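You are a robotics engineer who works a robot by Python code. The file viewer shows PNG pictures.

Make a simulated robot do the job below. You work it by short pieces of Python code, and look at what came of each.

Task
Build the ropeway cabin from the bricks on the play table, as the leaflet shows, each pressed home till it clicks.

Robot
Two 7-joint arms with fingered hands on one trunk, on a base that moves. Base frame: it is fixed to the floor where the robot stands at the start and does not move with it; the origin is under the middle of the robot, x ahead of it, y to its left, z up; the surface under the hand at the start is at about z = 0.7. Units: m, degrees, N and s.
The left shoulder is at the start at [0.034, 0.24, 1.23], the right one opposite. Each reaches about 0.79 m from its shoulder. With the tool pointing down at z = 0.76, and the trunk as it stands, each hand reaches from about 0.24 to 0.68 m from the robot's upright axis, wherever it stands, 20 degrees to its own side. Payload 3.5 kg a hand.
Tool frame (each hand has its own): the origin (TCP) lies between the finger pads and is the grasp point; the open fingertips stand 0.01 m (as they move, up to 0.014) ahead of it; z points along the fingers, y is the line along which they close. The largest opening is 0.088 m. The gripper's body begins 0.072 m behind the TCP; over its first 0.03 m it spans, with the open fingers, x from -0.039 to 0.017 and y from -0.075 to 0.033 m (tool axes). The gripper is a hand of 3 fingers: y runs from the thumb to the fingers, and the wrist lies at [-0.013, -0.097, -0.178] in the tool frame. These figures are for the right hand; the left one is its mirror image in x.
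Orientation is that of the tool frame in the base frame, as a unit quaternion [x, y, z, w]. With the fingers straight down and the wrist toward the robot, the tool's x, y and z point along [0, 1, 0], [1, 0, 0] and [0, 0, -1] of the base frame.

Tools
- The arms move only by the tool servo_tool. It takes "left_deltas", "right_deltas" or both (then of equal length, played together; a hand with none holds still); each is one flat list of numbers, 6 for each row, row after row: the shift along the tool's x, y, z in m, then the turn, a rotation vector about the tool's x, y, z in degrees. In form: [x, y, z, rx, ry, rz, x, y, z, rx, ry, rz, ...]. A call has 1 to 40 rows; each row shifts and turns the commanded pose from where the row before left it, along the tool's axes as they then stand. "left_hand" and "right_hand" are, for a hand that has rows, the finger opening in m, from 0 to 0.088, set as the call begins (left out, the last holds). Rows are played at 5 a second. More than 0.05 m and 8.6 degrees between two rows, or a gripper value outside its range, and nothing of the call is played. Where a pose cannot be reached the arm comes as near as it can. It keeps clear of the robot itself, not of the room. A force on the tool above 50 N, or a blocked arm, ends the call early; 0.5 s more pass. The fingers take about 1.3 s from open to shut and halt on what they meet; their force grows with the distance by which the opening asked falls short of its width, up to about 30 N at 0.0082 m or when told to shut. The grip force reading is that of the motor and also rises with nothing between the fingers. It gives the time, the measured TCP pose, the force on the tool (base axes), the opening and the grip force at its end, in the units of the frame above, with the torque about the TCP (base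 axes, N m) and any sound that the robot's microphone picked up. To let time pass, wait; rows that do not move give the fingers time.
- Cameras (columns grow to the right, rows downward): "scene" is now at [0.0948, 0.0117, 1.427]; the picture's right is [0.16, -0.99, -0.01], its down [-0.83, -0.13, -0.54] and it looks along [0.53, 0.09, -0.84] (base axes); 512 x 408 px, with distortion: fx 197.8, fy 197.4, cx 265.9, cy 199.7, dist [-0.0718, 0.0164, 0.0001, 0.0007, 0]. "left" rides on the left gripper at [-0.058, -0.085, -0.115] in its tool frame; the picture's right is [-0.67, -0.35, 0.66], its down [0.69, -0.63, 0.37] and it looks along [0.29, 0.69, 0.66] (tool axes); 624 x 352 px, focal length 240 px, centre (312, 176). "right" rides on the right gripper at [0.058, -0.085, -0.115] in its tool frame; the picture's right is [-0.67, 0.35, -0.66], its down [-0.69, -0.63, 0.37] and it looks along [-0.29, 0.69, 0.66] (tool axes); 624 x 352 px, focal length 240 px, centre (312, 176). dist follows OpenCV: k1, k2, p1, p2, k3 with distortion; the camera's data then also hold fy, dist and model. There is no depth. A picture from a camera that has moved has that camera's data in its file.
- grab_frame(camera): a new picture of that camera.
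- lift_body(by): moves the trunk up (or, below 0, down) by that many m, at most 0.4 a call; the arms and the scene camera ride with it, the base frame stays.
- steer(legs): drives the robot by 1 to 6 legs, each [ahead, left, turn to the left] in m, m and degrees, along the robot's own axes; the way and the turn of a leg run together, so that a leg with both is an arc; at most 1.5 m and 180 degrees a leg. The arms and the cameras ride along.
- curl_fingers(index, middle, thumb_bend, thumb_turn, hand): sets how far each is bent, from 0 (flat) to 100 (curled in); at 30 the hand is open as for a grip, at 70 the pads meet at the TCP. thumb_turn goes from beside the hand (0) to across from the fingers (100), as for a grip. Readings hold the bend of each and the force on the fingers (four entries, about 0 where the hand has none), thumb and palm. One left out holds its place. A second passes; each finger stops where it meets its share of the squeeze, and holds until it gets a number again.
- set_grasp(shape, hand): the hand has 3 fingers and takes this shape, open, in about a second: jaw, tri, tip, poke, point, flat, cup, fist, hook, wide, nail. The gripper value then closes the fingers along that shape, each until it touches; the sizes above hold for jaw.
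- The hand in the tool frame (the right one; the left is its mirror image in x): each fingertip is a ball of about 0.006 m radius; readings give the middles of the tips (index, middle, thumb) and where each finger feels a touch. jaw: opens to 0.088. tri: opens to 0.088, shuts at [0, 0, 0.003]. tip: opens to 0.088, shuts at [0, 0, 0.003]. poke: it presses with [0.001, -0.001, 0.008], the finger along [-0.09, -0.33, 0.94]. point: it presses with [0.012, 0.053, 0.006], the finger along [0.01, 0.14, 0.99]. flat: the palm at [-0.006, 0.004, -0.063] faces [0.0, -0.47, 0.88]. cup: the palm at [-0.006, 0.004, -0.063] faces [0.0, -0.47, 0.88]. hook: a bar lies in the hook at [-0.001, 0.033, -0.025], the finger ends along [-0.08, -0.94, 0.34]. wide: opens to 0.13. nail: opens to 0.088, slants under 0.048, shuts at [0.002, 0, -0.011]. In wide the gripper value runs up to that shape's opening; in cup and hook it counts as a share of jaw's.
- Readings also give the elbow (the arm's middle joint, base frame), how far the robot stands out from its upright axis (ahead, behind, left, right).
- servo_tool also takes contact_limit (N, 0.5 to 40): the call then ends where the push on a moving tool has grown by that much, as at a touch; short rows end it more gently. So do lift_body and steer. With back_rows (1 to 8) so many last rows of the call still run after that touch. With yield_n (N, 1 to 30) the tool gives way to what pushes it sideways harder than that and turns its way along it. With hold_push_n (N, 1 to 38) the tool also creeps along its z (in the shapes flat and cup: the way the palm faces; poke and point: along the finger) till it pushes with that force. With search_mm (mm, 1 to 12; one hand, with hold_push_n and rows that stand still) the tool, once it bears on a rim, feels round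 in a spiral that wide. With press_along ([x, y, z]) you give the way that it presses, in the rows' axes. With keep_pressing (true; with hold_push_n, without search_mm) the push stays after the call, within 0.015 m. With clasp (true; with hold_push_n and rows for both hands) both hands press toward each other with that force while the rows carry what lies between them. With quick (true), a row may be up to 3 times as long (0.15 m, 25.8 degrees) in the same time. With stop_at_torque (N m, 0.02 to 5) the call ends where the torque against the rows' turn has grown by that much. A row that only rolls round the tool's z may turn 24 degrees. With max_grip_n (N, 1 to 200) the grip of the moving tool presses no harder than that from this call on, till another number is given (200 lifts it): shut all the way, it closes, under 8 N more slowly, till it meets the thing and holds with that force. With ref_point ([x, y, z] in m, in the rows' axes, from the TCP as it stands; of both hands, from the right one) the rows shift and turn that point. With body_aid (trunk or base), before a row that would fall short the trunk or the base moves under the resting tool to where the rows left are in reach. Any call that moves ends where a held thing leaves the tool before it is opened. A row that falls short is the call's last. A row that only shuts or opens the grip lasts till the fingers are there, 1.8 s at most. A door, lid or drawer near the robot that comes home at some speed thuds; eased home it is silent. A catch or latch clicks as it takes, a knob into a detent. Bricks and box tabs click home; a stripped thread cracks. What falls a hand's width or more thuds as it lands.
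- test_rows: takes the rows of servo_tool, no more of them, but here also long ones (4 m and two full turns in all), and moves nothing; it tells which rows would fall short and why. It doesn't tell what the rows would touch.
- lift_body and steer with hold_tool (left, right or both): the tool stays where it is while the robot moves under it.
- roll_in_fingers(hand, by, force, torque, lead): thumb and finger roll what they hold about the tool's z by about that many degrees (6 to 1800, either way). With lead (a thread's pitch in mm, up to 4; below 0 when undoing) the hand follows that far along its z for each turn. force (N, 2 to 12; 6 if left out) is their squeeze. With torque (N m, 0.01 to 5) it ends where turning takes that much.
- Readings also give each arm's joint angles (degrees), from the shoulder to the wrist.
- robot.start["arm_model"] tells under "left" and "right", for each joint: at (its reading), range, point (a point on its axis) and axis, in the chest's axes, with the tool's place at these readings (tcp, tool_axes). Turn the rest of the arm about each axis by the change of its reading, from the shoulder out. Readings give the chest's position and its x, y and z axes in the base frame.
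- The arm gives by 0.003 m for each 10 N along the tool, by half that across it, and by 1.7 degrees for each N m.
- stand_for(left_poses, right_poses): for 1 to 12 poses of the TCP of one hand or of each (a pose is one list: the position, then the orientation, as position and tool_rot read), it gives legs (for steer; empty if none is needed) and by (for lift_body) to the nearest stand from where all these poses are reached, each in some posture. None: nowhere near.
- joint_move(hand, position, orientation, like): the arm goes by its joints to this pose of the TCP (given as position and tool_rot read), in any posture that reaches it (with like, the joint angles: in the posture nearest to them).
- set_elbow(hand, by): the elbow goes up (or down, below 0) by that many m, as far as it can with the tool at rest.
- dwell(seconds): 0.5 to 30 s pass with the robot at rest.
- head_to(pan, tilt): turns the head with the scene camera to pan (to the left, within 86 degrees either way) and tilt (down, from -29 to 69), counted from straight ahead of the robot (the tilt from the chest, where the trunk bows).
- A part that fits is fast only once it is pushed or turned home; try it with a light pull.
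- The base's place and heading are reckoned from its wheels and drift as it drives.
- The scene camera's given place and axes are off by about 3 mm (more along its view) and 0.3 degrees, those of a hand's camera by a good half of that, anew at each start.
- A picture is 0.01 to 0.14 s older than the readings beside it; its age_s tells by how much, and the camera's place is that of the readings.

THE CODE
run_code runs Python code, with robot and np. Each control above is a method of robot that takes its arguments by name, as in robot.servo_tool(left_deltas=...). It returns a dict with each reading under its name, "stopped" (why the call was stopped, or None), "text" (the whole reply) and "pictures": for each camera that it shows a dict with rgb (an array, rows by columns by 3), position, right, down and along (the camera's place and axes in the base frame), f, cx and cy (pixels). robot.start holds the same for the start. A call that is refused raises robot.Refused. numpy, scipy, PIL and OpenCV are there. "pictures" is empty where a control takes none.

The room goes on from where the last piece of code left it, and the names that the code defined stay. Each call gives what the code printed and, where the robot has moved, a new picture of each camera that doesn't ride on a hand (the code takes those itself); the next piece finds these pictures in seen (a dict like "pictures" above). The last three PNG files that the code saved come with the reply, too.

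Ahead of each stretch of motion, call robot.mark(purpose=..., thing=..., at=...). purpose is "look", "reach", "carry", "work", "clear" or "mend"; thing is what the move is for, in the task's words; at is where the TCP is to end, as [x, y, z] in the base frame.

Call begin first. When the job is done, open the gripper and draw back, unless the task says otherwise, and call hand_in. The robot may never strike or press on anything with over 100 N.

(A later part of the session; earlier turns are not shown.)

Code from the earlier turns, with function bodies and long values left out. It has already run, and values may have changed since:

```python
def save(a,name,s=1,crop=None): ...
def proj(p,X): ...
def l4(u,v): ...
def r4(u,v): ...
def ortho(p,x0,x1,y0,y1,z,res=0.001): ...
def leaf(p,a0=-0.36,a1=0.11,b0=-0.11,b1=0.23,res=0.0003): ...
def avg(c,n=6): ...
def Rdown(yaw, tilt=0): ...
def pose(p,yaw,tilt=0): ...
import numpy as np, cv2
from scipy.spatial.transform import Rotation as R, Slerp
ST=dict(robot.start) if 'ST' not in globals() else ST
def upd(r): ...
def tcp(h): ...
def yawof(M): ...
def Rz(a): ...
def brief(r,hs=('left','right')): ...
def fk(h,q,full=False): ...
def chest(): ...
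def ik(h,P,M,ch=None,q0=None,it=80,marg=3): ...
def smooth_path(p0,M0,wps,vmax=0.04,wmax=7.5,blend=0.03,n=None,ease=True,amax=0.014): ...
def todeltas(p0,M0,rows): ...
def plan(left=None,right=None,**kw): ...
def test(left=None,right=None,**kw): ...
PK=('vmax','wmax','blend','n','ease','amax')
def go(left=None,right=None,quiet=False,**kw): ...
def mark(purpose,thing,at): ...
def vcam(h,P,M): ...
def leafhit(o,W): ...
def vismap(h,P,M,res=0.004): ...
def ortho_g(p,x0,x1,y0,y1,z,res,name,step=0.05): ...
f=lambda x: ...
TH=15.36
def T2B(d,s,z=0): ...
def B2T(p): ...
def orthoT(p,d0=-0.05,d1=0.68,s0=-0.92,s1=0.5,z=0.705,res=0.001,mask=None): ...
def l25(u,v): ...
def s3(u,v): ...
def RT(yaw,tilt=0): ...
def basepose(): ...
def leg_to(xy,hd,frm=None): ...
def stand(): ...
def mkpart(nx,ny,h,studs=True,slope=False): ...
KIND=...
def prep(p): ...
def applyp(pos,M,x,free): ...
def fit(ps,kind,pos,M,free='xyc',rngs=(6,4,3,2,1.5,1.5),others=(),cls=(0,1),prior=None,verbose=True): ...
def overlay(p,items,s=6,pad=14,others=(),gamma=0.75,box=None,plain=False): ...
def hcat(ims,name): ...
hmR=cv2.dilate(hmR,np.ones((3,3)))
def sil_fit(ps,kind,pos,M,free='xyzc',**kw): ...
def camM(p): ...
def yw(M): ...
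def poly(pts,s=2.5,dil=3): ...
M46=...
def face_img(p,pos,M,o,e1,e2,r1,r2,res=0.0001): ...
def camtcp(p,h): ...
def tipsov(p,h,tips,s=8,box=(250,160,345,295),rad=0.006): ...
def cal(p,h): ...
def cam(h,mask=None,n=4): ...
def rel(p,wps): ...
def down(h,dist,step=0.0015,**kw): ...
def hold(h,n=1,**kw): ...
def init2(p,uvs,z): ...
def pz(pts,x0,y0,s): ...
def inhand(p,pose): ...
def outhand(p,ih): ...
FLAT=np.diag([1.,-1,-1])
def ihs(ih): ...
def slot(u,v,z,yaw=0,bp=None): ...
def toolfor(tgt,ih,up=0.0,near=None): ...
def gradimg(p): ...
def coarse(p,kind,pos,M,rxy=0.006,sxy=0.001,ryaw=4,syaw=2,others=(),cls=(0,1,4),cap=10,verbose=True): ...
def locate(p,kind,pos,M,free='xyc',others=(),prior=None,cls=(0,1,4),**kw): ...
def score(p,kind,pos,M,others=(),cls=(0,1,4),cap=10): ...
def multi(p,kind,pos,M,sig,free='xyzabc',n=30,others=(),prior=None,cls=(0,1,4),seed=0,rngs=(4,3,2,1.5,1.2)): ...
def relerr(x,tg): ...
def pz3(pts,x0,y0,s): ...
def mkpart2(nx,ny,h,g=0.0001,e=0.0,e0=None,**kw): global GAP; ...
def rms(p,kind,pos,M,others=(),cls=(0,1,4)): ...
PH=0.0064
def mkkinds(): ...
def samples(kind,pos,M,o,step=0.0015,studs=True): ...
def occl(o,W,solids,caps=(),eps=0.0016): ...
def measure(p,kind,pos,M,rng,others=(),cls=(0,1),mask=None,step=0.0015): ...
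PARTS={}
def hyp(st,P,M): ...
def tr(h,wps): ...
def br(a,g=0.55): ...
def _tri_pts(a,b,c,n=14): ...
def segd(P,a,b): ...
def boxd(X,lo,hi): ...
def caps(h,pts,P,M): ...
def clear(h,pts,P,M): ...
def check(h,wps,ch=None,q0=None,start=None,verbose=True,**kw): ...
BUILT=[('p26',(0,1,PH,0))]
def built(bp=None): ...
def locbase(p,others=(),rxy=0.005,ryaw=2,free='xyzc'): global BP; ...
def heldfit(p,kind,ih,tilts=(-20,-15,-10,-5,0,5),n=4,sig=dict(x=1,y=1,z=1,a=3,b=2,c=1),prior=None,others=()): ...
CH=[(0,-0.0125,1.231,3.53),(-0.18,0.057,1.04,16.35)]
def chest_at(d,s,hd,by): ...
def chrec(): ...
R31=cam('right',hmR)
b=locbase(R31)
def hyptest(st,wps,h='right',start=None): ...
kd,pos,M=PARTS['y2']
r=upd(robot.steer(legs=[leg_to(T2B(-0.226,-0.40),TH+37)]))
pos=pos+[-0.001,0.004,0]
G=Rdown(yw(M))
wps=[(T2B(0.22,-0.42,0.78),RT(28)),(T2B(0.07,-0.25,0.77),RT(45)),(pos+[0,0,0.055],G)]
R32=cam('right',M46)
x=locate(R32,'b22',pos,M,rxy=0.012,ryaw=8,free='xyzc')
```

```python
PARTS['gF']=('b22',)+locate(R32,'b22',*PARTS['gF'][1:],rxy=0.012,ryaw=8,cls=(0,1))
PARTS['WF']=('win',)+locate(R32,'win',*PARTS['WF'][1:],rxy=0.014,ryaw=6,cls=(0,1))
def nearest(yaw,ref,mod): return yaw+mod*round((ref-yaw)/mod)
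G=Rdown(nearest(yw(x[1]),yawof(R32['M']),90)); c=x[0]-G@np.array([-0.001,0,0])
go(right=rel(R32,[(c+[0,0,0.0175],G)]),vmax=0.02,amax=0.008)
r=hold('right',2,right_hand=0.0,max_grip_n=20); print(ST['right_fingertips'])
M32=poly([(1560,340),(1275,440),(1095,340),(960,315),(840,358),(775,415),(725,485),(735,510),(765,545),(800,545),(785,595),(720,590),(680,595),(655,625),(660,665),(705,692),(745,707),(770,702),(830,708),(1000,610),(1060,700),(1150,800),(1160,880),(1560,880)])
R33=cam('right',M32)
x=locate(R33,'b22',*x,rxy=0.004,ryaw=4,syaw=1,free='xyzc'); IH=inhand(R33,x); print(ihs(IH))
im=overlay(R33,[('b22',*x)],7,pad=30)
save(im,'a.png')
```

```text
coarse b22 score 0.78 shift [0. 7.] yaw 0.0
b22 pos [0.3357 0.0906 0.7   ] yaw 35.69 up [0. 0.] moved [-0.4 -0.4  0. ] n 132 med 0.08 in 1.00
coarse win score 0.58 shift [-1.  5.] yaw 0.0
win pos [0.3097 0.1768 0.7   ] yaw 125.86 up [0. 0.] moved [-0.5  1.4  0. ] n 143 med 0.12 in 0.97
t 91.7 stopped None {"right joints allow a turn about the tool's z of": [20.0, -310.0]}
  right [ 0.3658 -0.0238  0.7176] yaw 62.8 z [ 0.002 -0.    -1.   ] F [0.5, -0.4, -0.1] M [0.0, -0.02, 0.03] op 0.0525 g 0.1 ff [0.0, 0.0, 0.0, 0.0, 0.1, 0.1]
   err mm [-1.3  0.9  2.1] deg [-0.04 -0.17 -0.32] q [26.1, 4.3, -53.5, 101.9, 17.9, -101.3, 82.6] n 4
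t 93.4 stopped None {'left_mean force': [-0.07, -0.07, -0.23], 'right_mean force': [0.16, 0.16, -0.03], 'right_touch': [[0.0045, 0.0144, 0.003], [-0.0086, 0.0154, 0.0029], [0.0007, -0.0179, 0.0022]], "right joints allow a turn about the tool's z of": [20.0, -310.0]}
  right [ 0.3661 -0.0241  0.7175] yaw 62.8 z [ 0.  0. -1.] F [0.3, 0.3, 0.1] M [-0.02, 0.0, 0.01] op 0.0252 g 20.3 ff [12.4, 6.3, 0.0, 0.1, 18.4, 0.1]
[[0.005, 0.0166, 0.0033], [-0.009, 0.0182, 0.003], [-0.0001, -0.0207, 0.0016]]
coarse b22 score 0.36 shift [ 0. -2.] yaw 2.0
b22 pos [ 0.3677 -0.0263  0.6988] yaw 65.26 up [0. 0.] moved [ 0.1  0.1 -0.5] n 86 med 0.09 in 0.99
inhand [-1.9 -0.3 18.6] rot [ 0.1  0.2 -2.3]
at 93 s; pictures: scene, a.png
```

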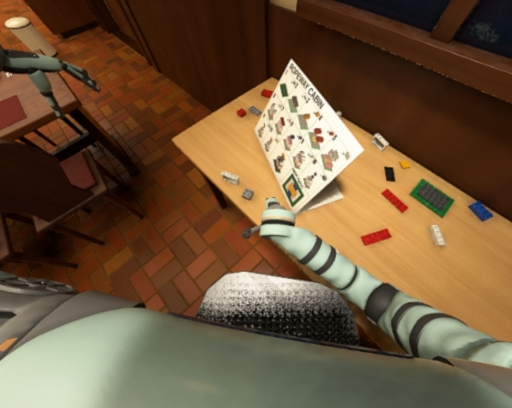

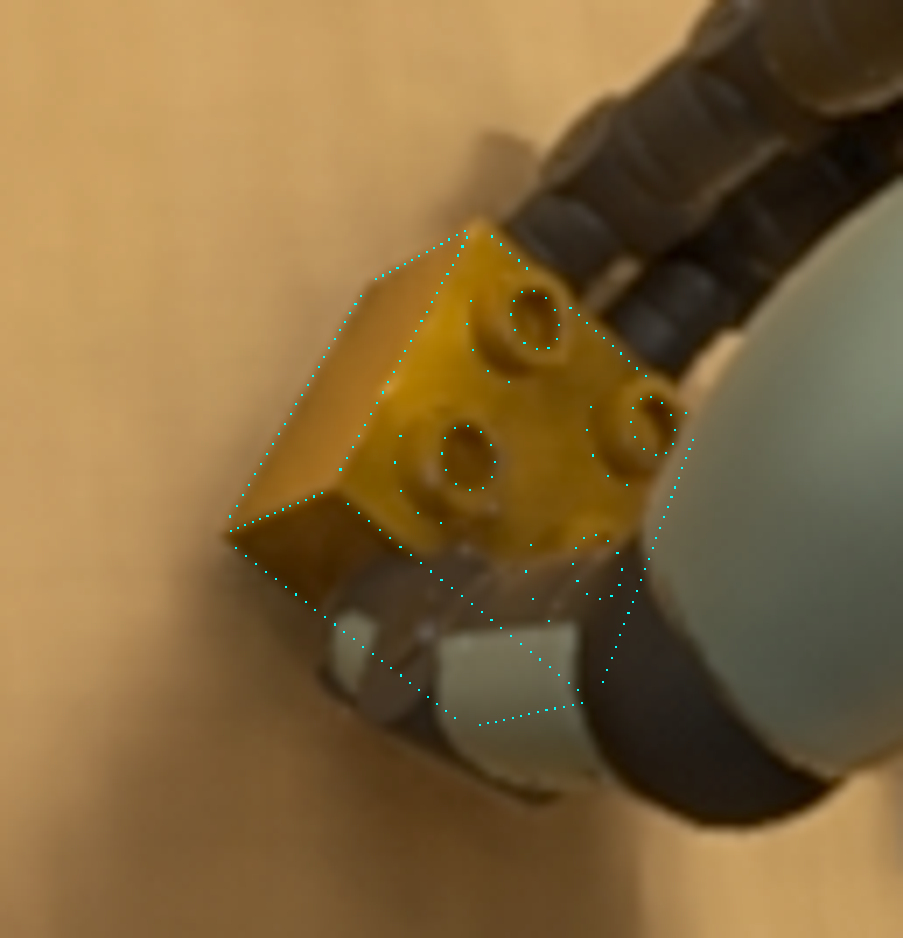

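```python
def pzz(p,items,pad,s,pts):
    uv=np.vstack([proj(p,KIND[k]['V']@M.T+pos) for k,pos,M in items]); x0,y0=np.maximum(uv.min(0)-pad,0).astype(int)
    return [((x0+u/s)*2.5,(y0+v/s)*2.5) for u,v in pts]
M32=poly([(1560,340),(1275,440),(1095,340),(960,315)]+pzz(R33,[('b22',*x)],30,7,[(730,-10),(680,70),(590,100),(535,160),(510,215),(590,280),(680,365),(690,400),(645,500),(645,535),(500,555),(420,545),(350,560),(325,610),(315,680),(380,730),(540,810),(620,790),(730,835),(830,790),(900,745)])+[(1000,610),(1060,700),(1150,800),(1160,880),(1560,880)],dil=1)
R33['mask']=M32
x=fit(R33,'b22',*outhand(R33,(np.array([-0.0015,-0.0008,0.0178]),IH[1])),free='xyzc',rngs=(2,1.5,1.2),cls=(0,1,4),prior=dict(z=0.5)); IH=inhand(R33,x); print(ihs(IH))
def toolfor(tgt,ih,up=0.0,near=None,sym=180):
    best=None
    for a in range(0,360,sym):
        M=tgt[1]@Rz(a)@ih[1].T; P=tgt[0]+[0,0,up]-M@ih[0]
        sc=R.from_matrix(M@near.T).magnitude()
        if best is None or sc<best[0]: best=(sc,P,M)
    return best[1],best[2]
def relerr(x,tg,sym=90):
    Q=min([tg[1].T@x[1]@Rz(a) for a in range(0,360,sym)],key=lambda m:R.from_matrix(m).magnitude())
    return 'off (u,-v,z) mm %s rot %s'%((tg[1].T@(x[0]-tg[0])*1000).round(2),R.from_matrix(Q).as_rotvec(degrees=True).round(2))
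SL=(0,1,2*PH,0)
Pg,Mg=toolfor(slot(*SL),IH,0.013,Rdown(14),90)
P,M=tcp('right')
wps=[(P+[0,0,0.04],M),(T2B(0.07,-0.26,0.765),RT(42)),(T2B(0.24,-0.41,0.775),RT(20)),(Pg+[-0.02,-0.005,0.03],Mg),(Pg,Mg)]
check('right',wps); test(right=wps)
mark('carry','yellow 2x2 brick',Pg-[0,0,0.013])
go(right=wps,blend=0.025)
R34=cam('right',M32)
x=fit(R34,'b22',*outhand(R34,IH),free='xyzabc',rngs=(3,2,1.5,1.2),cls=(0,1,4),prior=dict(z=0.7,a=2,b=2)); IH2=inhand(R34,x); print(ihs(IH2),score(R34,'b22',*x))
b=locbase(R34,[('b22',*x)],rxy=0.008)
print(relerr(x,slot(*SL,bp=b)))
save(overlay(R34,[('b22',*x),('base',*b)]+built(b),4.5,pad=10),'a.png')
```

```text
b22 pos [ 0.3673 -0.0265  0.6997] yaw 65.38 up [-0.  0.] moved [0.1 0.  0.1] n 134 med 0.12 in 0.95
inhand [-1.6 -0.7 17.7] rot [ 0.1  0.2 -2.4]
check right ikerr 0.0002 {'leaf': (0.054, 'palm'), 'table': (0.067, 'up'), 'sill': (0.109, 'fore'), 'wall': (0.056, 'palm')} q [ 28.  45.  -6.  73.  41. -76.  69.] elbow [ 0.189 -0.631  0.934]
20 rows: every row is in reach
right fingertips at the last pose, as now bent (base frame): [[0.932, -0.223, 0.74], [0.936, -0.237, 0.74], [0.896, -0.236, 0.741]]
t 98.5 stopped None {'right_touch': [[0.0052, 0.0136, 0.0031], [-0.0087, 0.0134, 0.0024], [0.0007, -0.0169, 0.0027]], "right joints allow a turn about the tool's z of": [80.0, -80.0]}
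  right [ 0.9155 -0.2326  0.7435] yaw 11.8 z [ 0.002 -0.007 -1.   ] F [0.7, 0.4, 0.1] M [-0.04, 0.01, -0.03] op 0.0227 g 20.5 ff [12.2, 6.2, 0.0, 0.0, 18.4, 0.1]
   err mm [-0.4  0.3 -0. ] deg [-0.2   0.    0.24] q [27.8, 45.0, -5.3, 74.3, 40.5, -77.3, 68.4] n 20
b22 pos [ 0.914  -0.2331  0.7275] yaw 11.19 up [ 0.011 -0.006] moved [-1.7  1.1  0.4] n 170 med 0.13 in 0.95
inhand [-0.2 -2.2 17.3] rot [0.7 0.9 0.6] 0.6039725336420914
coarse base score 0.57 shift [ 1. -1.] yaw 0.0
base pos [ 0.9007 -0.2394  0.7006] yaw 103.88 up [0. 0.] moved [-0.4  0.1  0.6] n 503 med 0.11 in 0.99
off (u,-v,z) mm [ 2.9   1.56 14.1 ] rot [ 0.54 -0.5  -2.69]
at 99 s; pictures: scene, a.png
```

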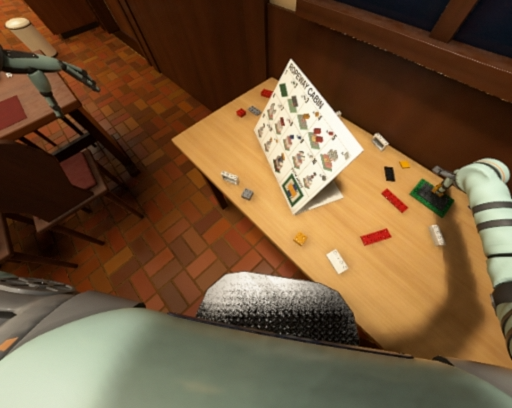

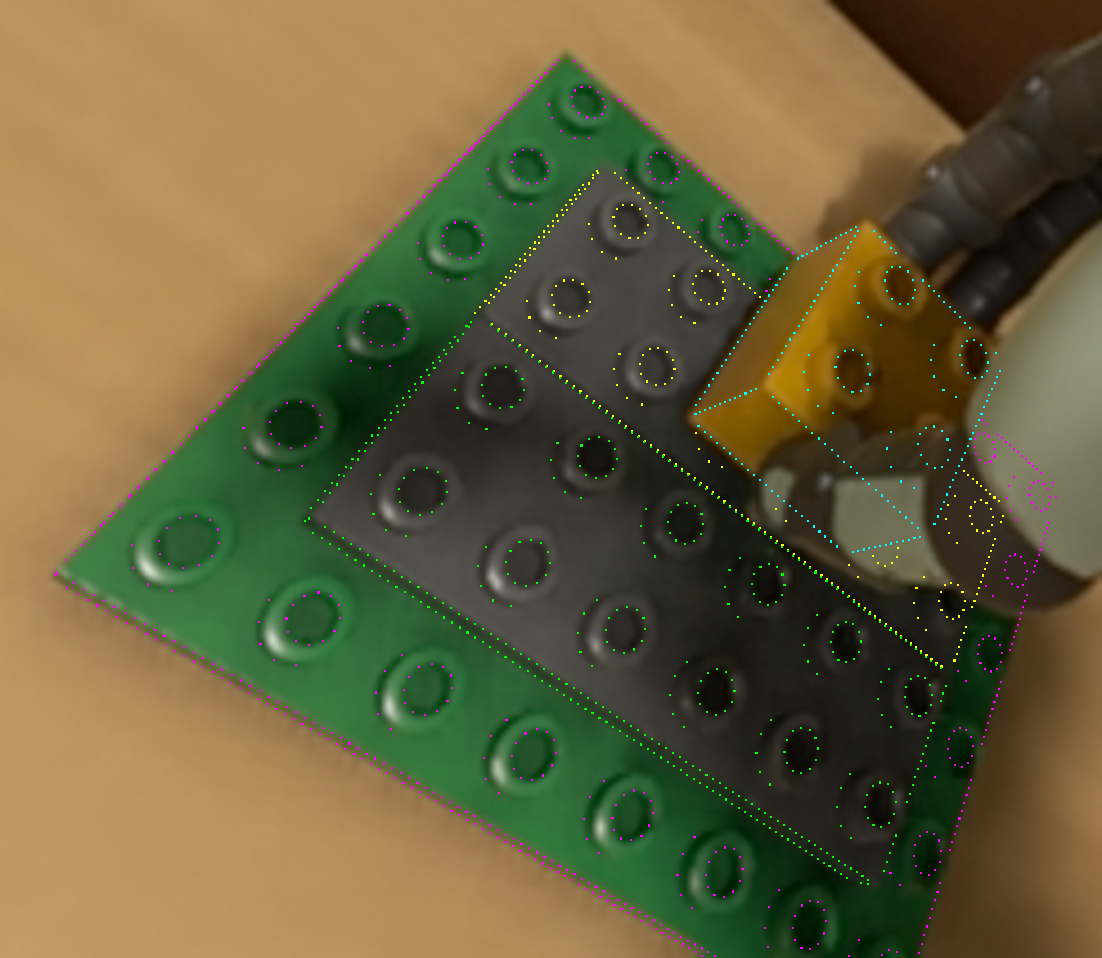

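```python
def lower(p,ih,tg,up_to=0.0055,sym=90,push=4,h='right'):
    Pg,Mg=toolfor(tg,ih,up_to,p['M'],sym)
    r=go(**{h:rel(p,[(Pg+[0,0,0.003],Mg),(Pg,Mg)])},vmax=0.008,amax=0.004,blend=0.002,wmax=3)
    return r
x0=fit(R34,'b22',x[0],R34['M']@Rz(0.6)@FLAT,free='xyzc',rngs=(1.5,1.2),cls=(0,1,4),prior=dict(z=0.7)); print(ihs(inhand(R34,x0)))
IH=(0.5*(IH2[0]+inhand(R34,x0)[0]),R.from_matrix([IH2[1],inhand(R34,x0)[1]]).mean().as_matrix()); print(ihs(IH))
lower(R34,IH,slot(*SL,bp=b),0.005)
R35=cam('right',M32)
x=fit(R35,'b22',*outhand(R35,IH),free='xyzc',rngs=(2,1.5,1.2),cls=(0,1,4),prior=dict(z=0.5)); print(ihs(inhand(R35,x)))
b=locbase(R35,[('b22',*x)],rxy=0.004,ryaw=1)
print(relerr(x,slot(*SL,bp=b)))
save(overlay(R35,[('b22',*x),('base',*b)]+built(b),6,pad=10,box=(180,140,350,300)),'a.png')
```

```text
b22 pos [ 0.9138 -0.2332  0.728 ] yaw 101.08 up [-0.004  0.007] moved [-0.1 -0.   0.6] n 138 med 0.21 in 0.98
inhand [-0.3 -2.3 16.7] rot [ 0.  -0.   0.7]
inhand [-0.2 -2.2 17. ] rot [  0.4   0.5 -44.3]
t 102.0 stopped None {'right_touch': [[0.0048, 0.0138, 0.0032], [-0.0097, 0.0143, 0.0028], [0.0003, -0.0167, 0.0022]], "right joints allow a turn about the tool's z of": [30.0, -120.0]}
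  right [ 0.9176 -0.2349  0.7346] yaw -30.4 z [-0.001 -0.01  -1.   ] F [0.5, 0.9, 1.0] M [-0.04, -0.02, 0.02] op 0.0229 g 19.7 ff [12.4, 7.0, 0.1, 0.1, 19.0, 0.0]
   err mm [-0.1  1.7  0.5] deg [-0.03  0.27  0.08] q [39.4, 31.9, 2.3, 59.8, 23.9, -102.8, 109.4] n 16
b22 pos [ 0.9157 -0.2344  0.7194] yaw 14.18 up [0.004 0.001] moved [-0.4  0.7 -0. ] n 123 med 0.03 in 0.93
inhand [ 0.1 -2.9 17. ] rot [  0.4   0.5 -44.5]
coarse base score 0.48 shift [ 0. -1.] yaw 0.0
base pos [ 0.9011 -0.2397  0.7011] yaw 103.87 up [0. 0.] moved [0.4 0.7 1.1] n 433 med 0.13 in 0.96
off (u,-v,z) mm [1.62 0.54 5.5 ] rot [0.22 0.01 0.31]
at 102 s; pictures: scene, a.png
```

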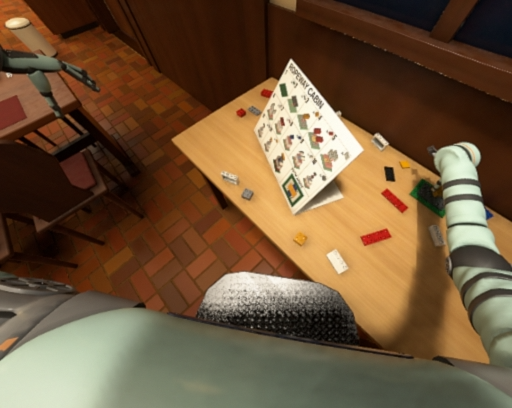

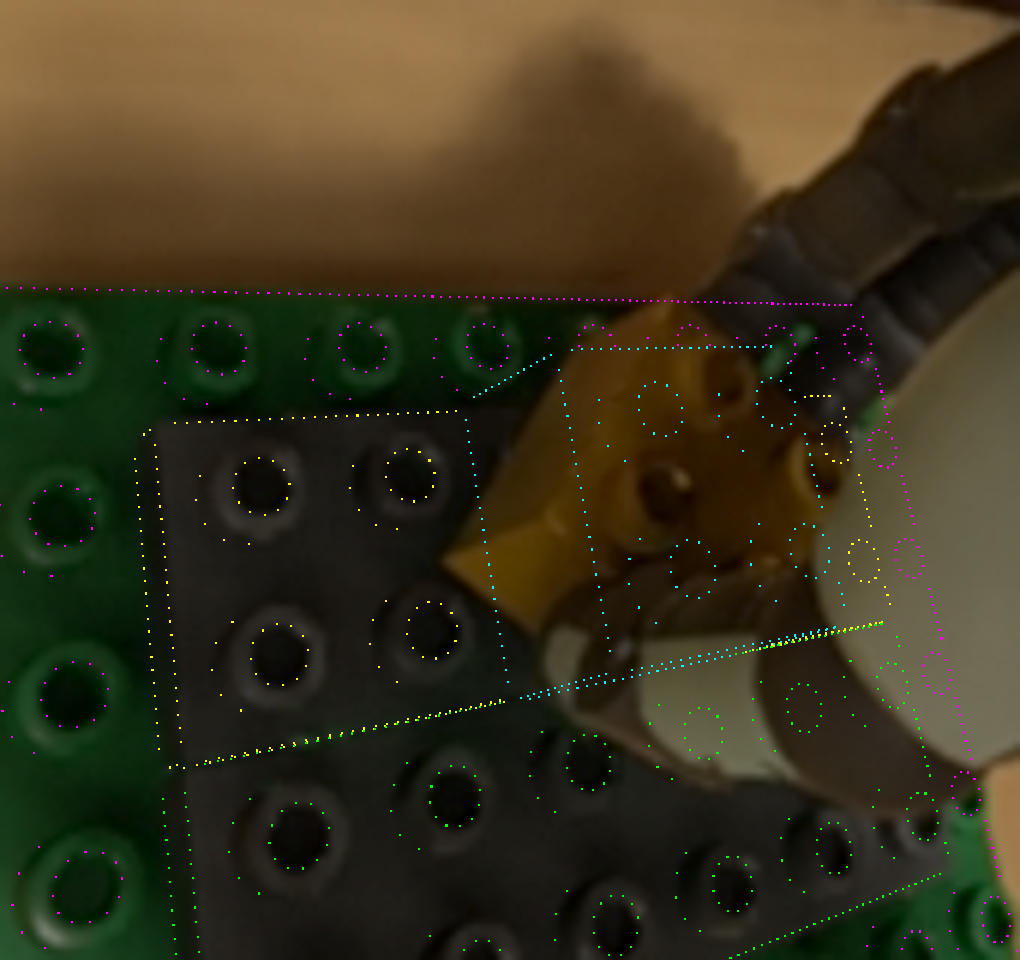

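```python
IH=(np.array([-0.00025,-0.00225,0.017]),R.from_rotvec([0.3,0.4,0.65],degrees=True).as_matrix()@FLAT)
x=fit(R35,'b22',*outhand(R35,IH),free='xyzc',rngs=(2,1.5,1.2),cls=(0,1,4),prior=dict(z=0.5)); print(ihs(inhand(R35,x)))
b=locbase(R35,[('b22',*x)],rxy=0.003,ryaw=1)
Pg,Mg=toolfor(slot(*SL,bp=b),IH,0.005,Rdown(14),90); print(yawof(Mg))
mark('mend','yellow 2x2 brick',Pg)
go(right=rel(R35,[(R35['tcp']+[0,0,0.002],Rdown(-20)),(Pg+[0,0,0.002],Rdown(8)),(Pg,Mg)]),wmax=8)
def lower(p,ih,tg,up_to=0.0055,sym=90,h='right'):
    Pg,Mg=toolfor(tg,ih,up_to,p['M'],sym)
    ang=np.degrees(R.from_matrix(Mg@p['M'].T).magnitude()); lat=np.linalg.norm((Pg-p['tcp'])[:2])
    assert ang<9 and lat<0.014,(ang,lat)
    return go(**{h:rel(p,[(Pg+[0,0,min(0.003,max(0,p['tcp'][2]-Pg[2])/2)],Mg),(Pg,Mg)])},vmax=0.008,amax=0.005,blend=0.002,wmax=4)
R36=cam('right',M32)
x=fit(R36,'b22',*outhand(R36,IH),free='xyzc',rngs=(2,1.5,1.2),cls=(0,1,4),prior=dict(z=0.5)); print(ihs(inhand(R36,x)))
b=locbase(R36,[('b22',*x)],rxy=0.004,ryaw=1)
print(relerr(x,slot(*SL,bp=b)))
save(overlay(R36,[('b22',*x),('base',*b)]+built(b),6,pad=10,box=(180,140,350,300)),'a.png')
```

```text
b22 pos [ 0.9158 -0.2355  0.7197] yaw 61.02 up [-0.     0.002] moved [-0.2 -0.4  0.2] n 133 med 0.13 in 0.97
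inhand [-0.7 -2.2 16.8] rot [ 0.3  0.4 -1.4]
coarse base score 0.49 shift [0. 0.] yaw 0.0
base pos [ 0.9011 -0.2397  0.7011] yaw 103.87 up [0. 0.] moved [0.  0.  1.1] n 422 med 0.14 in 0.96
14.518516032084438
t 104.1 stopped None {'right_touch': [[0.0042, 0.0139, 0.0037], [-0.0091, 0.0138, 0.0026], [0.0004, -0.0173, 0.0021]], "right joints allow a turn about the tool's z of": [80.0, -80.0]}
  right [ 0.9189 -0.2348  0.7336] yaw 14.1 z [ 0.012 -0.007 -1.   ] F [0.0, 0.6, 1.3] M [-0.01, 0.0, 0.0] op 0.0229 g 20.4 ff [12.7, 6.2, 0.1, 0.1, 18.8, 0.1]
   err mm [ 0.8 -0.8 -0.5] deg [-0.13 -0.46 -0.39] q [27.3, 45.4, -6.0, 72.8, 40.1, -72.9, 64.8] n 9
b22 pos [ 0.9176 -0.2362  0.7165] yaw 103.78 up [-0.006  0.001] moved [ 0.1 -0.4  0.2] n 132 med 0.18 in 0.95
inhand [-0.7 -2.2 16.8] rot [0.3 0.4 0.5]
coarse base score 0.55 shift [1. 0.] yaw 0.0
base pos [ 0.9024 -0.2402  0.6998] yaw 103.62 up [0. 0.] moved [ 0.3 -0.5 -0.2] n 424 med 0.13 in 0.98
off (u,-v,z) mm [0.31 0.23 3.91] rot [-0.33  0.16  0.16]
at 104 s; pictures: scene, a.png
```

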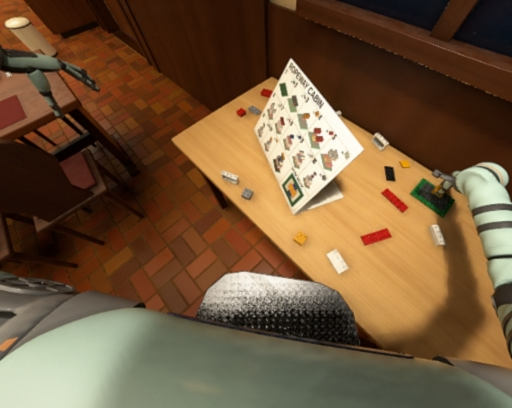

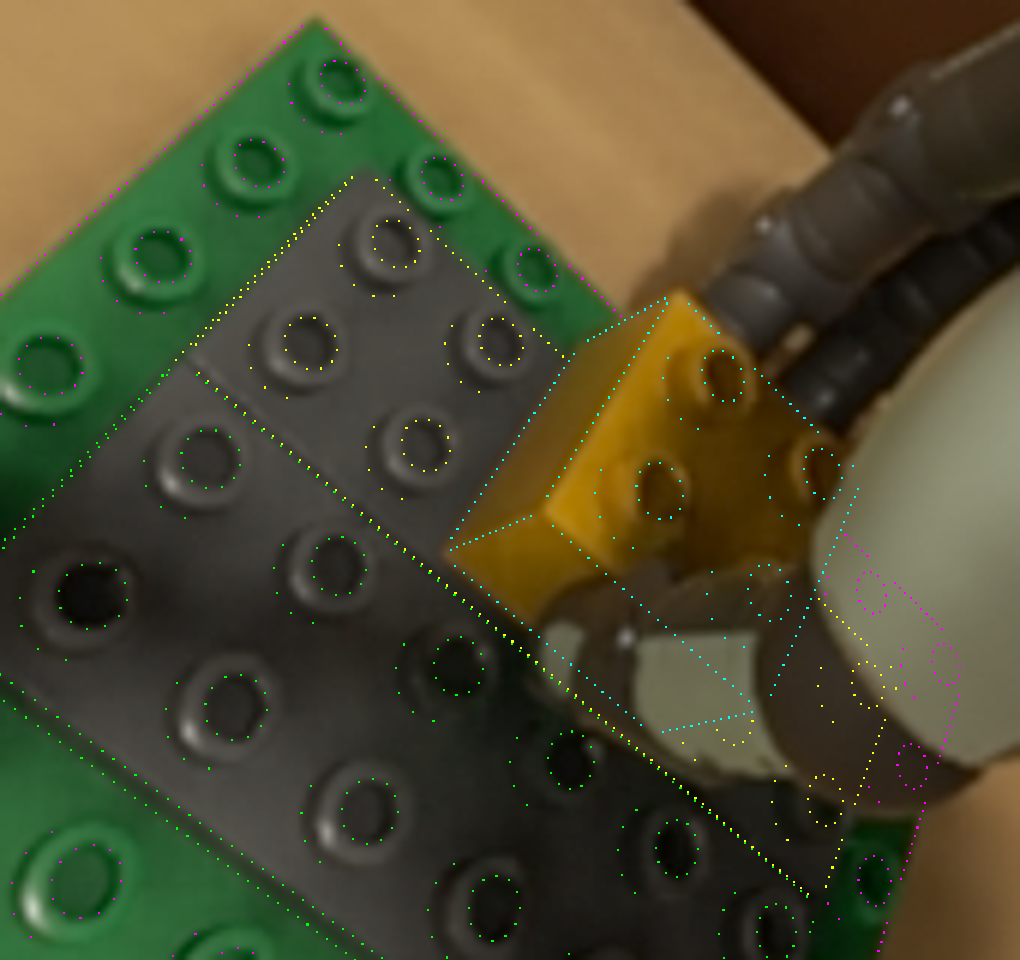

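```python
mark('work','yellow 2x2 brick',R36['tcp']-[0,0,0.004])
r=hold('right',5,hold_push_n=18,max_grip_n=30); print(ST['right_fingertips'])
R37=cam('right',M32)
b=locbase(R37,[('b22',*x)],rxy=0.004,ryaw=1)
x=multi(R37,'b22',*slot(0,1,2*PH+0.001,bp=b),dict(z=1.5),free='xyzc',n=6); print(ihs(inhand(R37,x)))
print(relerr(x,slot(*SL,bp=b)))
save(overlay(R37,[('b22',*x),('base',*b)]+built(b),5,pad=10,box=(180,140,350,300)),'a.png')
```

```text
t 105.5 stopped None {'left_mean force': [0.05, -0.18, 0.02], 'right_mean force': [0.54, -1.17, 11.32], 'right_touch': [[0.0085, 0.0142, 0.0029], [-0.0076, 0.0146, 0.0032], [0.0009, -0.0184, 0.0019]], "right joints allow a turn about the tool's z of": [70.0, -80.0], 'heard': 'click'}
  right [ 0.9191 -0.2362  0.7289] yaw 14.1 z [ 0.018 -0.004 -1.   ] F [0.3, -1.4, 16.2] M [0.01, 0.06, -0.11] op 0.0218 g 30.1 ff [21.6, 10.2, 0.0, 0.0, 32.3, 0.0]
[[0.0081, 0.0158, 0.0026], [-0.0078, 0.0173, 0.0025], [0.0008, -0.0208, 0.0024]]
coarse base score 0.53 shift [1. 0.] yaw 1.0
base pos [ 0.9029 -0.2401  0.7005] yaw 104.21 up [0. 0.] moved [-0.4  0.1  0.5] n 425 med 0.13 in 0.98
b22 scores [0.617, 0.613, 0.61, 0.61, 0.61, 0.61]
b22 pos [ 0.9185 -0.2361  0.7134] yaw 104.95 up [0. 0.] moved [ 0.2 -0.1 -0.4] n 121 med 0.19 in 0.92
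inhand [ 0.1 -2.  15.9] rot [ 0.9  0.6 -0.9]
off (u,-v,z) mm [ 0.05 -0.09  0.06] rot [0.   0.   0.74]
at 106 s; pictures: scene, a.png
```

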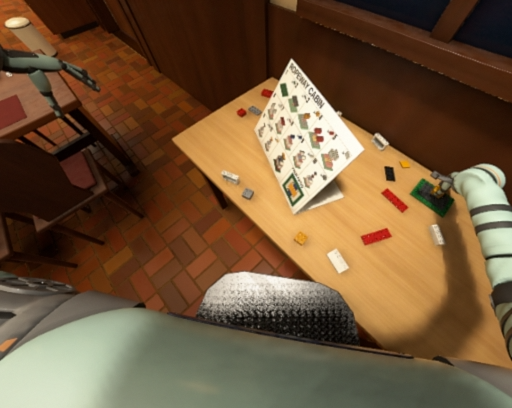

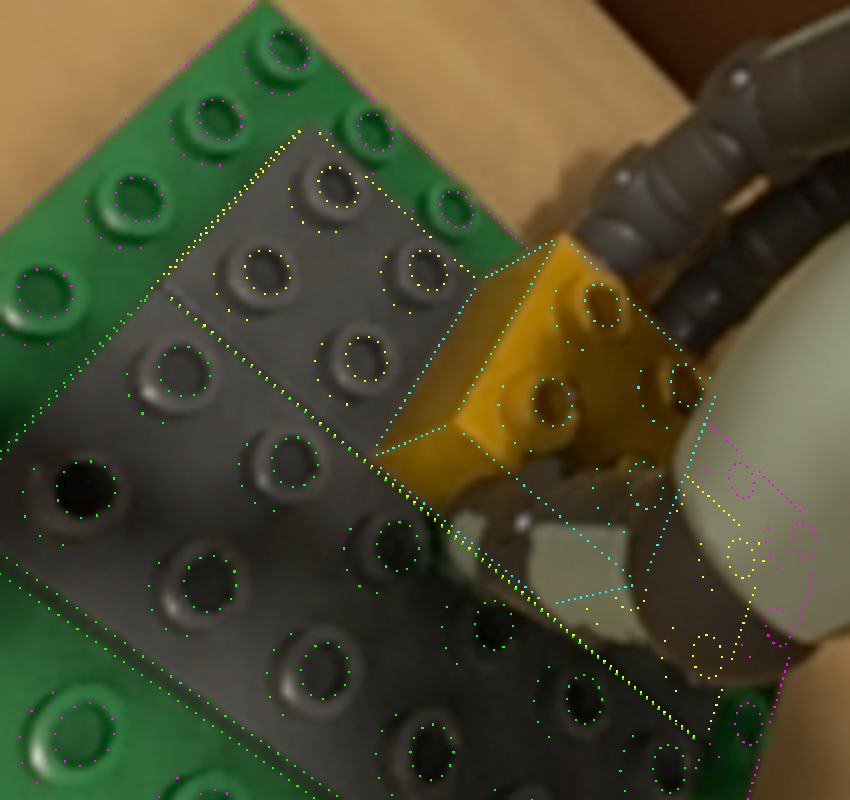

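```python
BUILT.append(('b22',SL))
def leave(h,wps,opening,k=0.00048,wait=2,other=None,**kw):
    P,M=tcp(h); F=max(0,ST[h+'_ft_force'][2]); off=k*F if F>2.5 else 0
    Pc=P-[0,0,off]
    rows=[(P-[0,0,0.25*off],M)]+[(P-[0,0,0.25*off*(1-(i+1)/wait)],M) for i in range(wait-1)]
    rows+=smooth_path(rows[-1][0],M,wps,**kw)
    args={h+'_deltas':todeltas(Pc,M,rows)}
    if opening is not None: args[h+'_hand']=opening
    if other:
        o='left' if h=='right' else 'right'; args[o+'_deltas']=todeltas(*tcp(o),smooth_path(*tcp(o),other,n=len(rows)))
    t=robot.test_rows(**{k_:v for k_,v in args.items() if k_.endswith('deltas')})['text']
    assert 'every row is in reach' in t and 'short' not in t,t
    r=upd(robot.servo_tool(**args)); brief(r,[h]); print('   err mm',((tcp(h)[0]-wps[-1][0])*1000).round(1),'n',len(rows),ST[h+'_joint angles']); return r
kd,pos,M=PARTS['y1']; pos=pos+[-0.001,0.005,0]; G=RT(92)
P,Mt=tcp('right')
wps=[(P+[0,0,0.035],Mt),(T2B(0.25,-0.41,0.775),RT(55)),(T2B(0.09,-0.28,0.77),RT(88)),(pos+[0,0,0.055],G)]
check('right',wps)
mark('reach','second yellow 2x2 brick',pos+[0,0,0.0175])
leave('right',wps,0.052,blend=0.025)
R38=cam('right',M46)
x=locate(R38,'b22',pos,Rz(TH+4),rxy=0.012,ryaw=10,free='xyzc'); print(ihs(inhand(R38,x)))
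save(overlay(R38,[('b22',*x)],6,pad=25),'a.png')
```

```text
check right ikerr 0.0002 {'leaf': (0.068, 'palm'), 'table': (0.103, 'wr'), 'sill': (0.109, 'fore'), 'wall': (0.054, 'palm')} q [ 20.  32. -44. 127.  51. -85.  32.] elbow [ 0.113 -0.609  0.867]
t 110.8 stopped None {"right joints allow a turn about the tool's z of": [70.0, -280.0]}
  right [ 0.4122 -0.1297  0.7601] yaw 107.7 z [-0.008 -0.001 -1.   ] F [0.0, -0.8, -0.1] M [0.0, -0.02, 0.01] op 0.0522 g 0.1 ff [0.0, 0.0, 0.1, 0.1, 0.0, 0.0]
   err mm [1.8 1.2 5.1] n 20 [20.6, 32.7, -44.2, 128.7, 52.7, -85.9, 33.2]
coarse b22 score 0.57 shift [ 0. -3.] yaw 2.0
b22 pos [ 0.4102 -0.1341  0.7   ] yaw 22.24 up [0. 0.] moved [-0.2 -0.2  0. ] n 172 med 0.08 in 0.98
inhand [ 2.9 -3.  60.5] rot [ 0.  -0.5 -4.5]
at 111 s; pictures: scene, a.png
```

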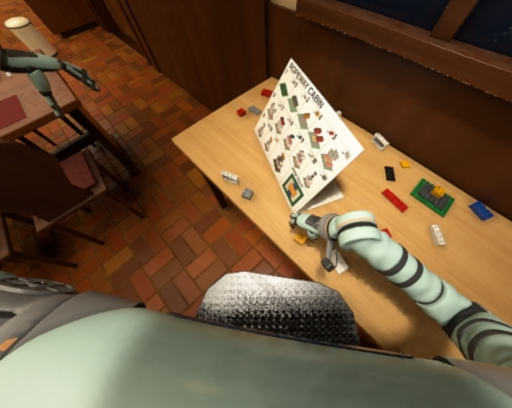

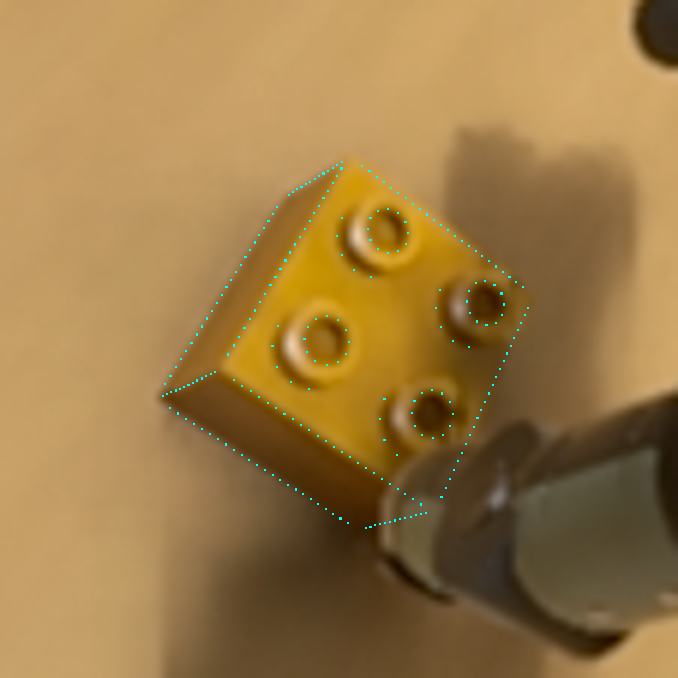

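```python
def pick(p,x,G,depth,h='right',grip=20,xo=-0.001,wait=2,**kw):
    c=x[0]-G@np.array([xo if h=='right' else -xo,0,0])
    wps=rel(p,[(c+[0,0,min(depth+0.02,p['tcp'][2]-x[0][2]-0.005)],G),(c+[0,0,depth],G)])
    rows,d=plan(**{h:wps},vmax=0.02,amax=0.008,blend=0.008); t=robot.test_rows(**d)['text']; assert 'every row' in t,t
    go(**{h:wps},vmax=0.02,amax=0.008,blend=0.008,**kw)
    return hold(h,wait,**{h+'_hand':0.0},max_grip_n=grip)
def carry(h,wps,**kw):
    q,e,w=check(h,wps); rows,d=plan(**{h:wps},**{k:v for k,v in kw.items() if k in PK}); t=robot.test_rows(**d)['text']; assert 'every row' in t,t
    assert w['leaf'][0]>0.02 and w['sill'][0]>0.01 and w['wall'][0]>0.005 and w['table'][0]>0.01,w
    return go(**{h:wps},**kw)
def align(p,kind,ih,SLx,prior=dict(z=0.7,a=1.5,b=1.5),rxy=0.006,s=4.5,sym=90,box=None):
    x=multi(p,kind,*outhand(p,ih),dict(x=1,y=1,c=1.5),n=5,prior=prior,rngs=(3,2,1.5,1.2)); ih2=inhand(p,x); print(ihs(ih2))
    b=locbase(p,[(kind,*x)],rxy=rxy)
    print(relerr(x,slot(*SLx,bp=b),sym))
    save(overlay(p,[(kind,*x),('base',*b)]+built(b),s,pad=10,box=box),'a.png')
    return x,b,ih2
G=Rdown(nearest(yw(x[1]),yawof(R38['M']),90))
pick(R38,x,G,0.0165)
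R39=cam('right',M32)
x=locate(R39,'b22',*x,rxy=0.004,ryaw=4,syaw=1,free='xyzc',prior=dict(z=0.5)); IH=inhand(R39,x); print(ihs(IH))
IH=(np.array([-0.0006,-0.002,IH[0][2]-0.0005]),FLAT)
SL=(0,-1,2*PH,0)
Pg,Mg=toolfor(slot(*SL),IH,0.03,Rdown(104),90)
P,M=tcp('right')
wps=[(P+[0,0,0.04],M),(T2B(0.12,-0.32,0.765),M),(Pg+[-0.05,-0.013,0.012],Mg),(Pg+[-0.003,-0.001,-0.003],Mg)]
mark('carry','second yellow 2x2 brick',Pg-[0,0,0.03])
carry('right',wps,blend=0.025)
R40=cam('right',M32)
x,b,IH=align(R40,'b22',IH,SL)
```

```text
t 112.2 stopped None {"right joints allow a turn about the tool's z of": [70.0, -260.0]}
  right [ 0.4091 -0.1356  0.7136] yaw 111.9 z [-0.003  0.004 -1.   ] F [-0.6, -0.1, 0.8] M [0.02, 0.0, 0.03] op 0.0522 g 0.0 ff [0.0, 0.1, 0.0, 0.0, 0.0, 0.0]
   err mm [ 0.1 -1.7 -2.5] deg [ 0.13  0.2  -0.28] q [18.4, 33.4, -47.2, 122.1, 48.7, -74.6, 22.7] n 5
t 113.9 stopped None {'left_mean force': [0.05, 0.18, 0.05], 'right_mean force': [-0.02, 0.0, 0.05], 'right_touch': [[0.0052, 0.0138, 0.0025], [-0.009, 0.0144, 0.0026], [-0.0006, -0.018, 0.0027]], "right joints allow a turn about the tool's z of": [70.0, -260.0]}
  right [ 0.409  -0.1356  0.7136] yaw 111.9 z [-0.005  0.003 -1.   ] F [-0.7, 0.2, -0.2] M [0.0, 0.02, -0.02] op 0.0253 g 20.2 ff [12.1, 6.3, 0.0, 0.0, 18.2, 0.0]
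coarse b22 score 0.44 shift [-1.  0.] yaw -1.0
b22 pos [ 0.4091 -0.1342  0.7001] yaw 22.03 up [0. 0.] moved [-0.2 -0.1  0.1] n 132 med 0.06 in 0.95
inhand [-1.5 -0.9 15.7] rot [ 0.2 -0.1 -0.2]
check right ikerr 0.0003 {'leaf': (0.063, 'palm'), 'table': (0.088, 'wr'), 'sill': (0.049, 'fore'), 'wall': (0.072, 'fore')} q [ 39.  59. -23.  47. 126. -80. -56.] elbow [ 0.234 -0.64   1.001]
t 118.2 stopped None {'right_touch': [[0.0052, 0.0143, 0.003], [-0.0097, 0.014, 0.0033], [-0.0001, -0.0178, 0.0027]], "right joints allow a turn about the tool's z of": [190.0, -20.0]}
  right [ 0.882  -0.2425  0.759 ] yaw 104.1 z [ 0.004 -0.003 -1.   ] F [0.4, -0.3, 0.8] M [-0.03, 0.01, 0.06] op 0.023 g 19.9 ff [12.2, 6.6, 0.1, 0.0, 18.7, 0.0]
   err mm [-1.4  0.7  4. ] deg [-0.2  -0.26 -0.08] q [36.9, 59.5, -19.7, 50.4, 123.6, -80.7, -53.6] n 16
b22 scores [0.53, 0.53, 0.53, 0.53, 0.346]
b22 pos [ 0.8813 -0.2449  0.7449] yaw -166.21 up [0.008 0.011] moved [-0.  -0.3  0.1] n 164 med 0.07 in 0.97
inhand [-0.6 -2.3 14.8] rot [0.2 0.7 0.4]
coarse base score 0.56 shift [-3.  1.] yaw 0.0
base pos [ 0.8997 -0.2394  0.7008] yaw 104.72 up [0. 0.] moved [-0.2 -0.3  0.8] n 496 med 0.11 in 0.98
off (u,-v,z) mm [-0.66  3.23 31.31] rot [ 0.59  0.48 -0.93]
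at 118 s; pictures: scene, a.png
```

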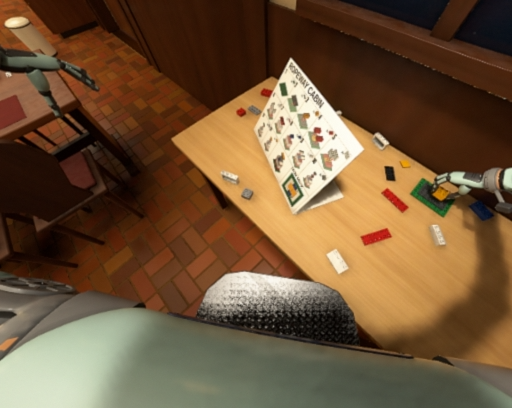

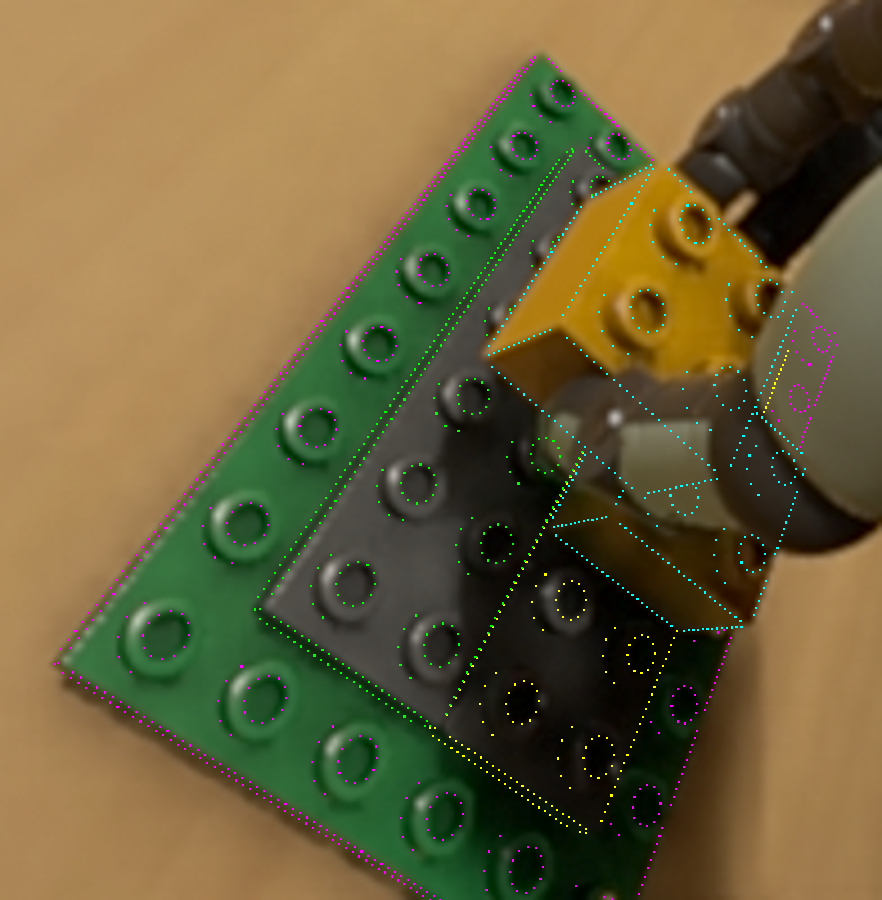

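```python
def lower(p,ih,tg,up_to=0.005,sym=90,h='right',gap=None,hgap=0.012):
    Pg,Mg=toolfor(tg,ih,up_to,p['M'],sym)
    ang=np.degrees(R.from_matrix(Mg@p['M'].T).magnitude()); lat=np.linalg.norm((Pg-p['tcp'])[:2]); dz=p['tcp'][2]-Pg[2]
    assert ang<9 and lat<0.016,(ang,lat)
    g=np.zeros(3) if gap is None else tg[1]@np.r_[gap,0]
    wps=[(Pg+g+[0,0,max(dz-0.008,dz*0.4)],Mg)]+([(Pg+g+[0,0,0.004],Mg)] if gap is not None and dz>0.014 else [])+[(Pg+0.1*g,Mg)]
    return go(**{h:rel(p,wps)},vmax=0.012,amax=0.005,blend=0.002,wmax=4)
def verify(p,kind,ih,SLx,sym=90,s=5,box=(170,130,360,310),zp=0.5):
    x=fit(p,kind,*outhand(p,ih),free='xyzc',rngs=(2,1.5,1.2),cls=(0,1,4),prior=dict(z=zp)); print(ihs(inhand(p,x)),round(score(p,kind,*x),2))
    b=locbase(p,[(kind,*x)],rxy=0.004,ryaw=1)
    print(relerr(x,slot(*SLx,bp=b),sym))
    save(overlay(p,[(kind,*x),('base',*b)]+built(b),s,pad=10,box=box),'a.png')
    return x,b
lower(R40,IH,slot(*SL,bp=b),0.005,gap=(0,0.0015))
R41=cam('right',M32); x,b=verify(R41,'b22',IH,SL)
```

```text
t 119.4 stopped None {'right_touch': [[0.0047, 0.0135, 0.0027], [-0.0088, 0.0141, 0.0034], [-0.0002, -0.0179, 0.0015]], "right joints allow a turn about the tool's z of": [190.0, -10.0]}
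  right [ 0.8852 -0.2416  0.7331] yaw 105.1 z [ 0.009  0.011 -1.   ] F [-0.6, 0.6, 0.0] M [-0.01, 0.02, -0.02] op 0.0229 g 20.3 ff [11.9, 7.1, 0.0, 0.1, 19.0, 0.1]
   err mm [ 0.5 -0.3  0.4] deg [ 0.22  0.21 -0.  ] q [39.4, 55.3, -19.3, 41.7, 122.8, -80.9, -60.7] n 5
b22 pos [ 0.8869 -0.242   0.7182] yaw -164.19 up [ 0.003 -0.003] moved [0.5 0.2 0.1] n 130 med 0.11 in 0.98
inhand [-1.1 -2.3 14.8] rot [ 0.2  0.7 -0.6] 0.65
coarse base score 0.50 shift [3. 0.] yaw 0.0
base pos [ 0.9025 -0.2389  0.6992] yaw 104.76 up [0. 0.] moved [-0.2  0.5 -0.8] n 440 med 0.09 in 0.99
off (u,-v,z) mm [ 1.02 -0.08  6.19] rot [ 0.15 -0.2   1.05]
at 119 s; pictures: scene, a.png
```

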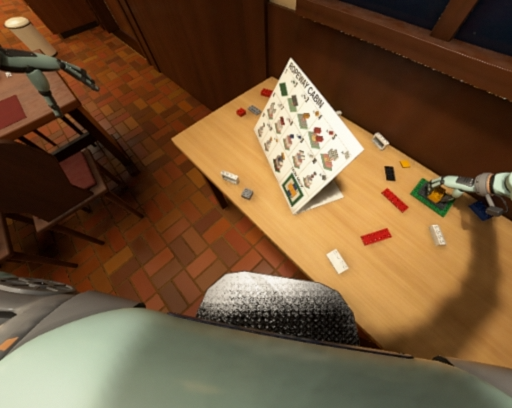

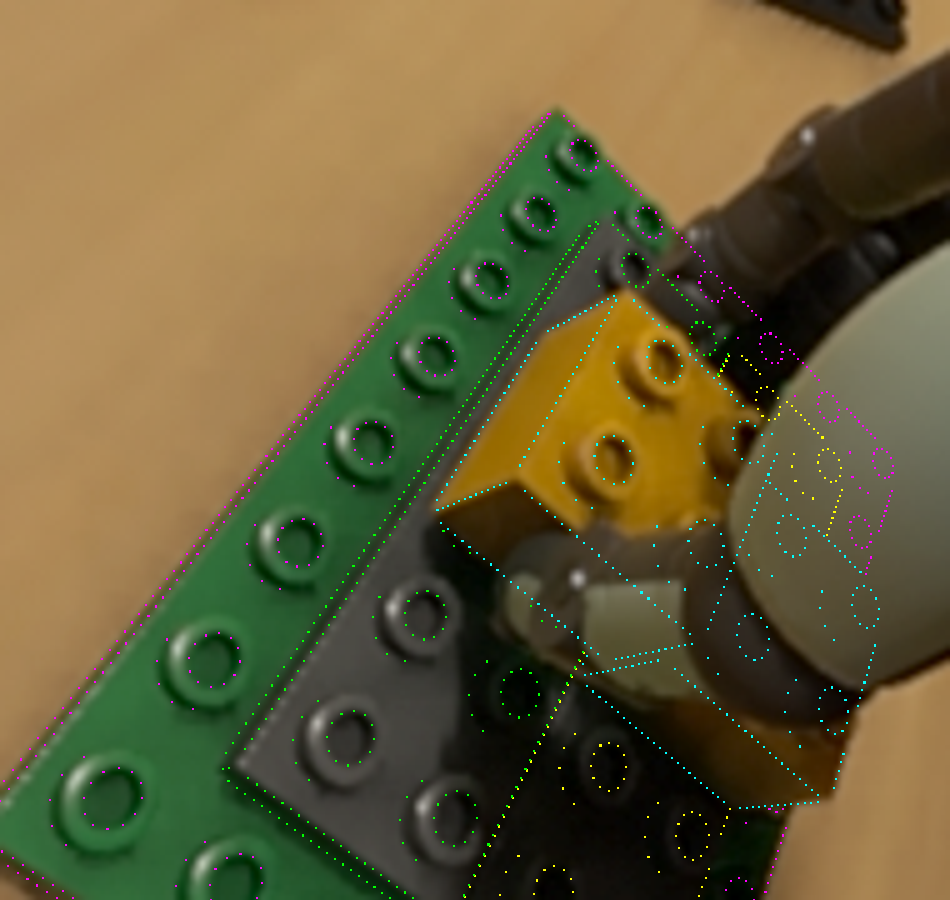

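```python
def final(p,x,tg,sym=90,h='right',up=0.0042):
    Pg,Mg=toolfor(tg,inhand(p,x),up,p['M'],sym)
    assert np.degrees(R.from_matrix(Mg@p['M'].T).magnitude())<5 and np.linalg.norm(Pg-p['tcp'])<0.008
    return go(**{h:rel(p,[(Pg,Mg)])},n=1,quiet=True)
def seated(p,kind,SLx,sym=90,s=4.5,box=(170,130,360,310)):
    u,v,z,yaw=SLx
    b=locbase(p,[(kind,*slot(*SLx))],rxy=0.006,ryaw=2)
    x=multi(p,kind,*slot(u,v,z+0.001,yaw,bp=b),dict(z=1.5),free='xyzc',n=6,rngs=(3,2,1.5,1.2)); print(ihs(inhand(p,x)))
    print(relerr(x,slot(*SLx,bp=b),sym))
    save(overlay(p,[(kind,*x),('base',*b)]+built(b),s,pad=10,box=box),'a.png'); return x,b
final(R41,x,slot(*SL,bp=b))
mark('work','second yellow 2x2 brick',R41['tcp']-[0,0,0.006])
r=hold('right',5,hold_push_n=18,max_grip_n=30)
R42=cam('right',M32); x,b=seated(R42,'b22',SL)
```

```text
t 121.2 stopped None {'left_mean force': [0.0, -0.08, -0.03], 'right_mean force': [1.31, -0.72, 11.5], 'right_touch': [[0.0093, 0.0125, 0.0029], [-0.0082, 0.0144, 0.0023], [0.0014, -0.0195, 0.0028]], "right joints allow a turn about the tool's z of": [40.0, -10.0], 'heard': 'click'}
  right [ 0.8838 -0.2407  0.7264] yaw 103.9 z [ 0.017  0.006 -1.   ] F [1.5, -1.6, 16.0] M [-0.11, 0.01, -0.04] op 0.0213 g 29.4 ff [20.2, 10.6, 0.0, 0.1, 37.8, 0.0]
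coarse base score 0.52 shift [-2.  0.] yaw 1.0
base pos [ 0.9002 -0.2391  0.7005] yaw 105.84 up [0. 0.] moved [-0.3 -0.2  0.5] n 441 med 0.07 in 0.98
b22 scores [0.625, 0.625, 0.625, 0.625, 0.625, 0.625]
b22 pos [ 0.8842 -0.2448  0.7154] yaw 106.58 up [0. 0.] moved [-0. -0.  0.] n 119 med 0.24 in 0.98
inhand [ 1.3 -3.8 11.9] rot [-0.2  1.1 -2.7]
off (u,-v,z) mm [-1.03  0.98  2.07] rot [0.   0.   0.74]
at 121 s; pictures: scene, a.png
```

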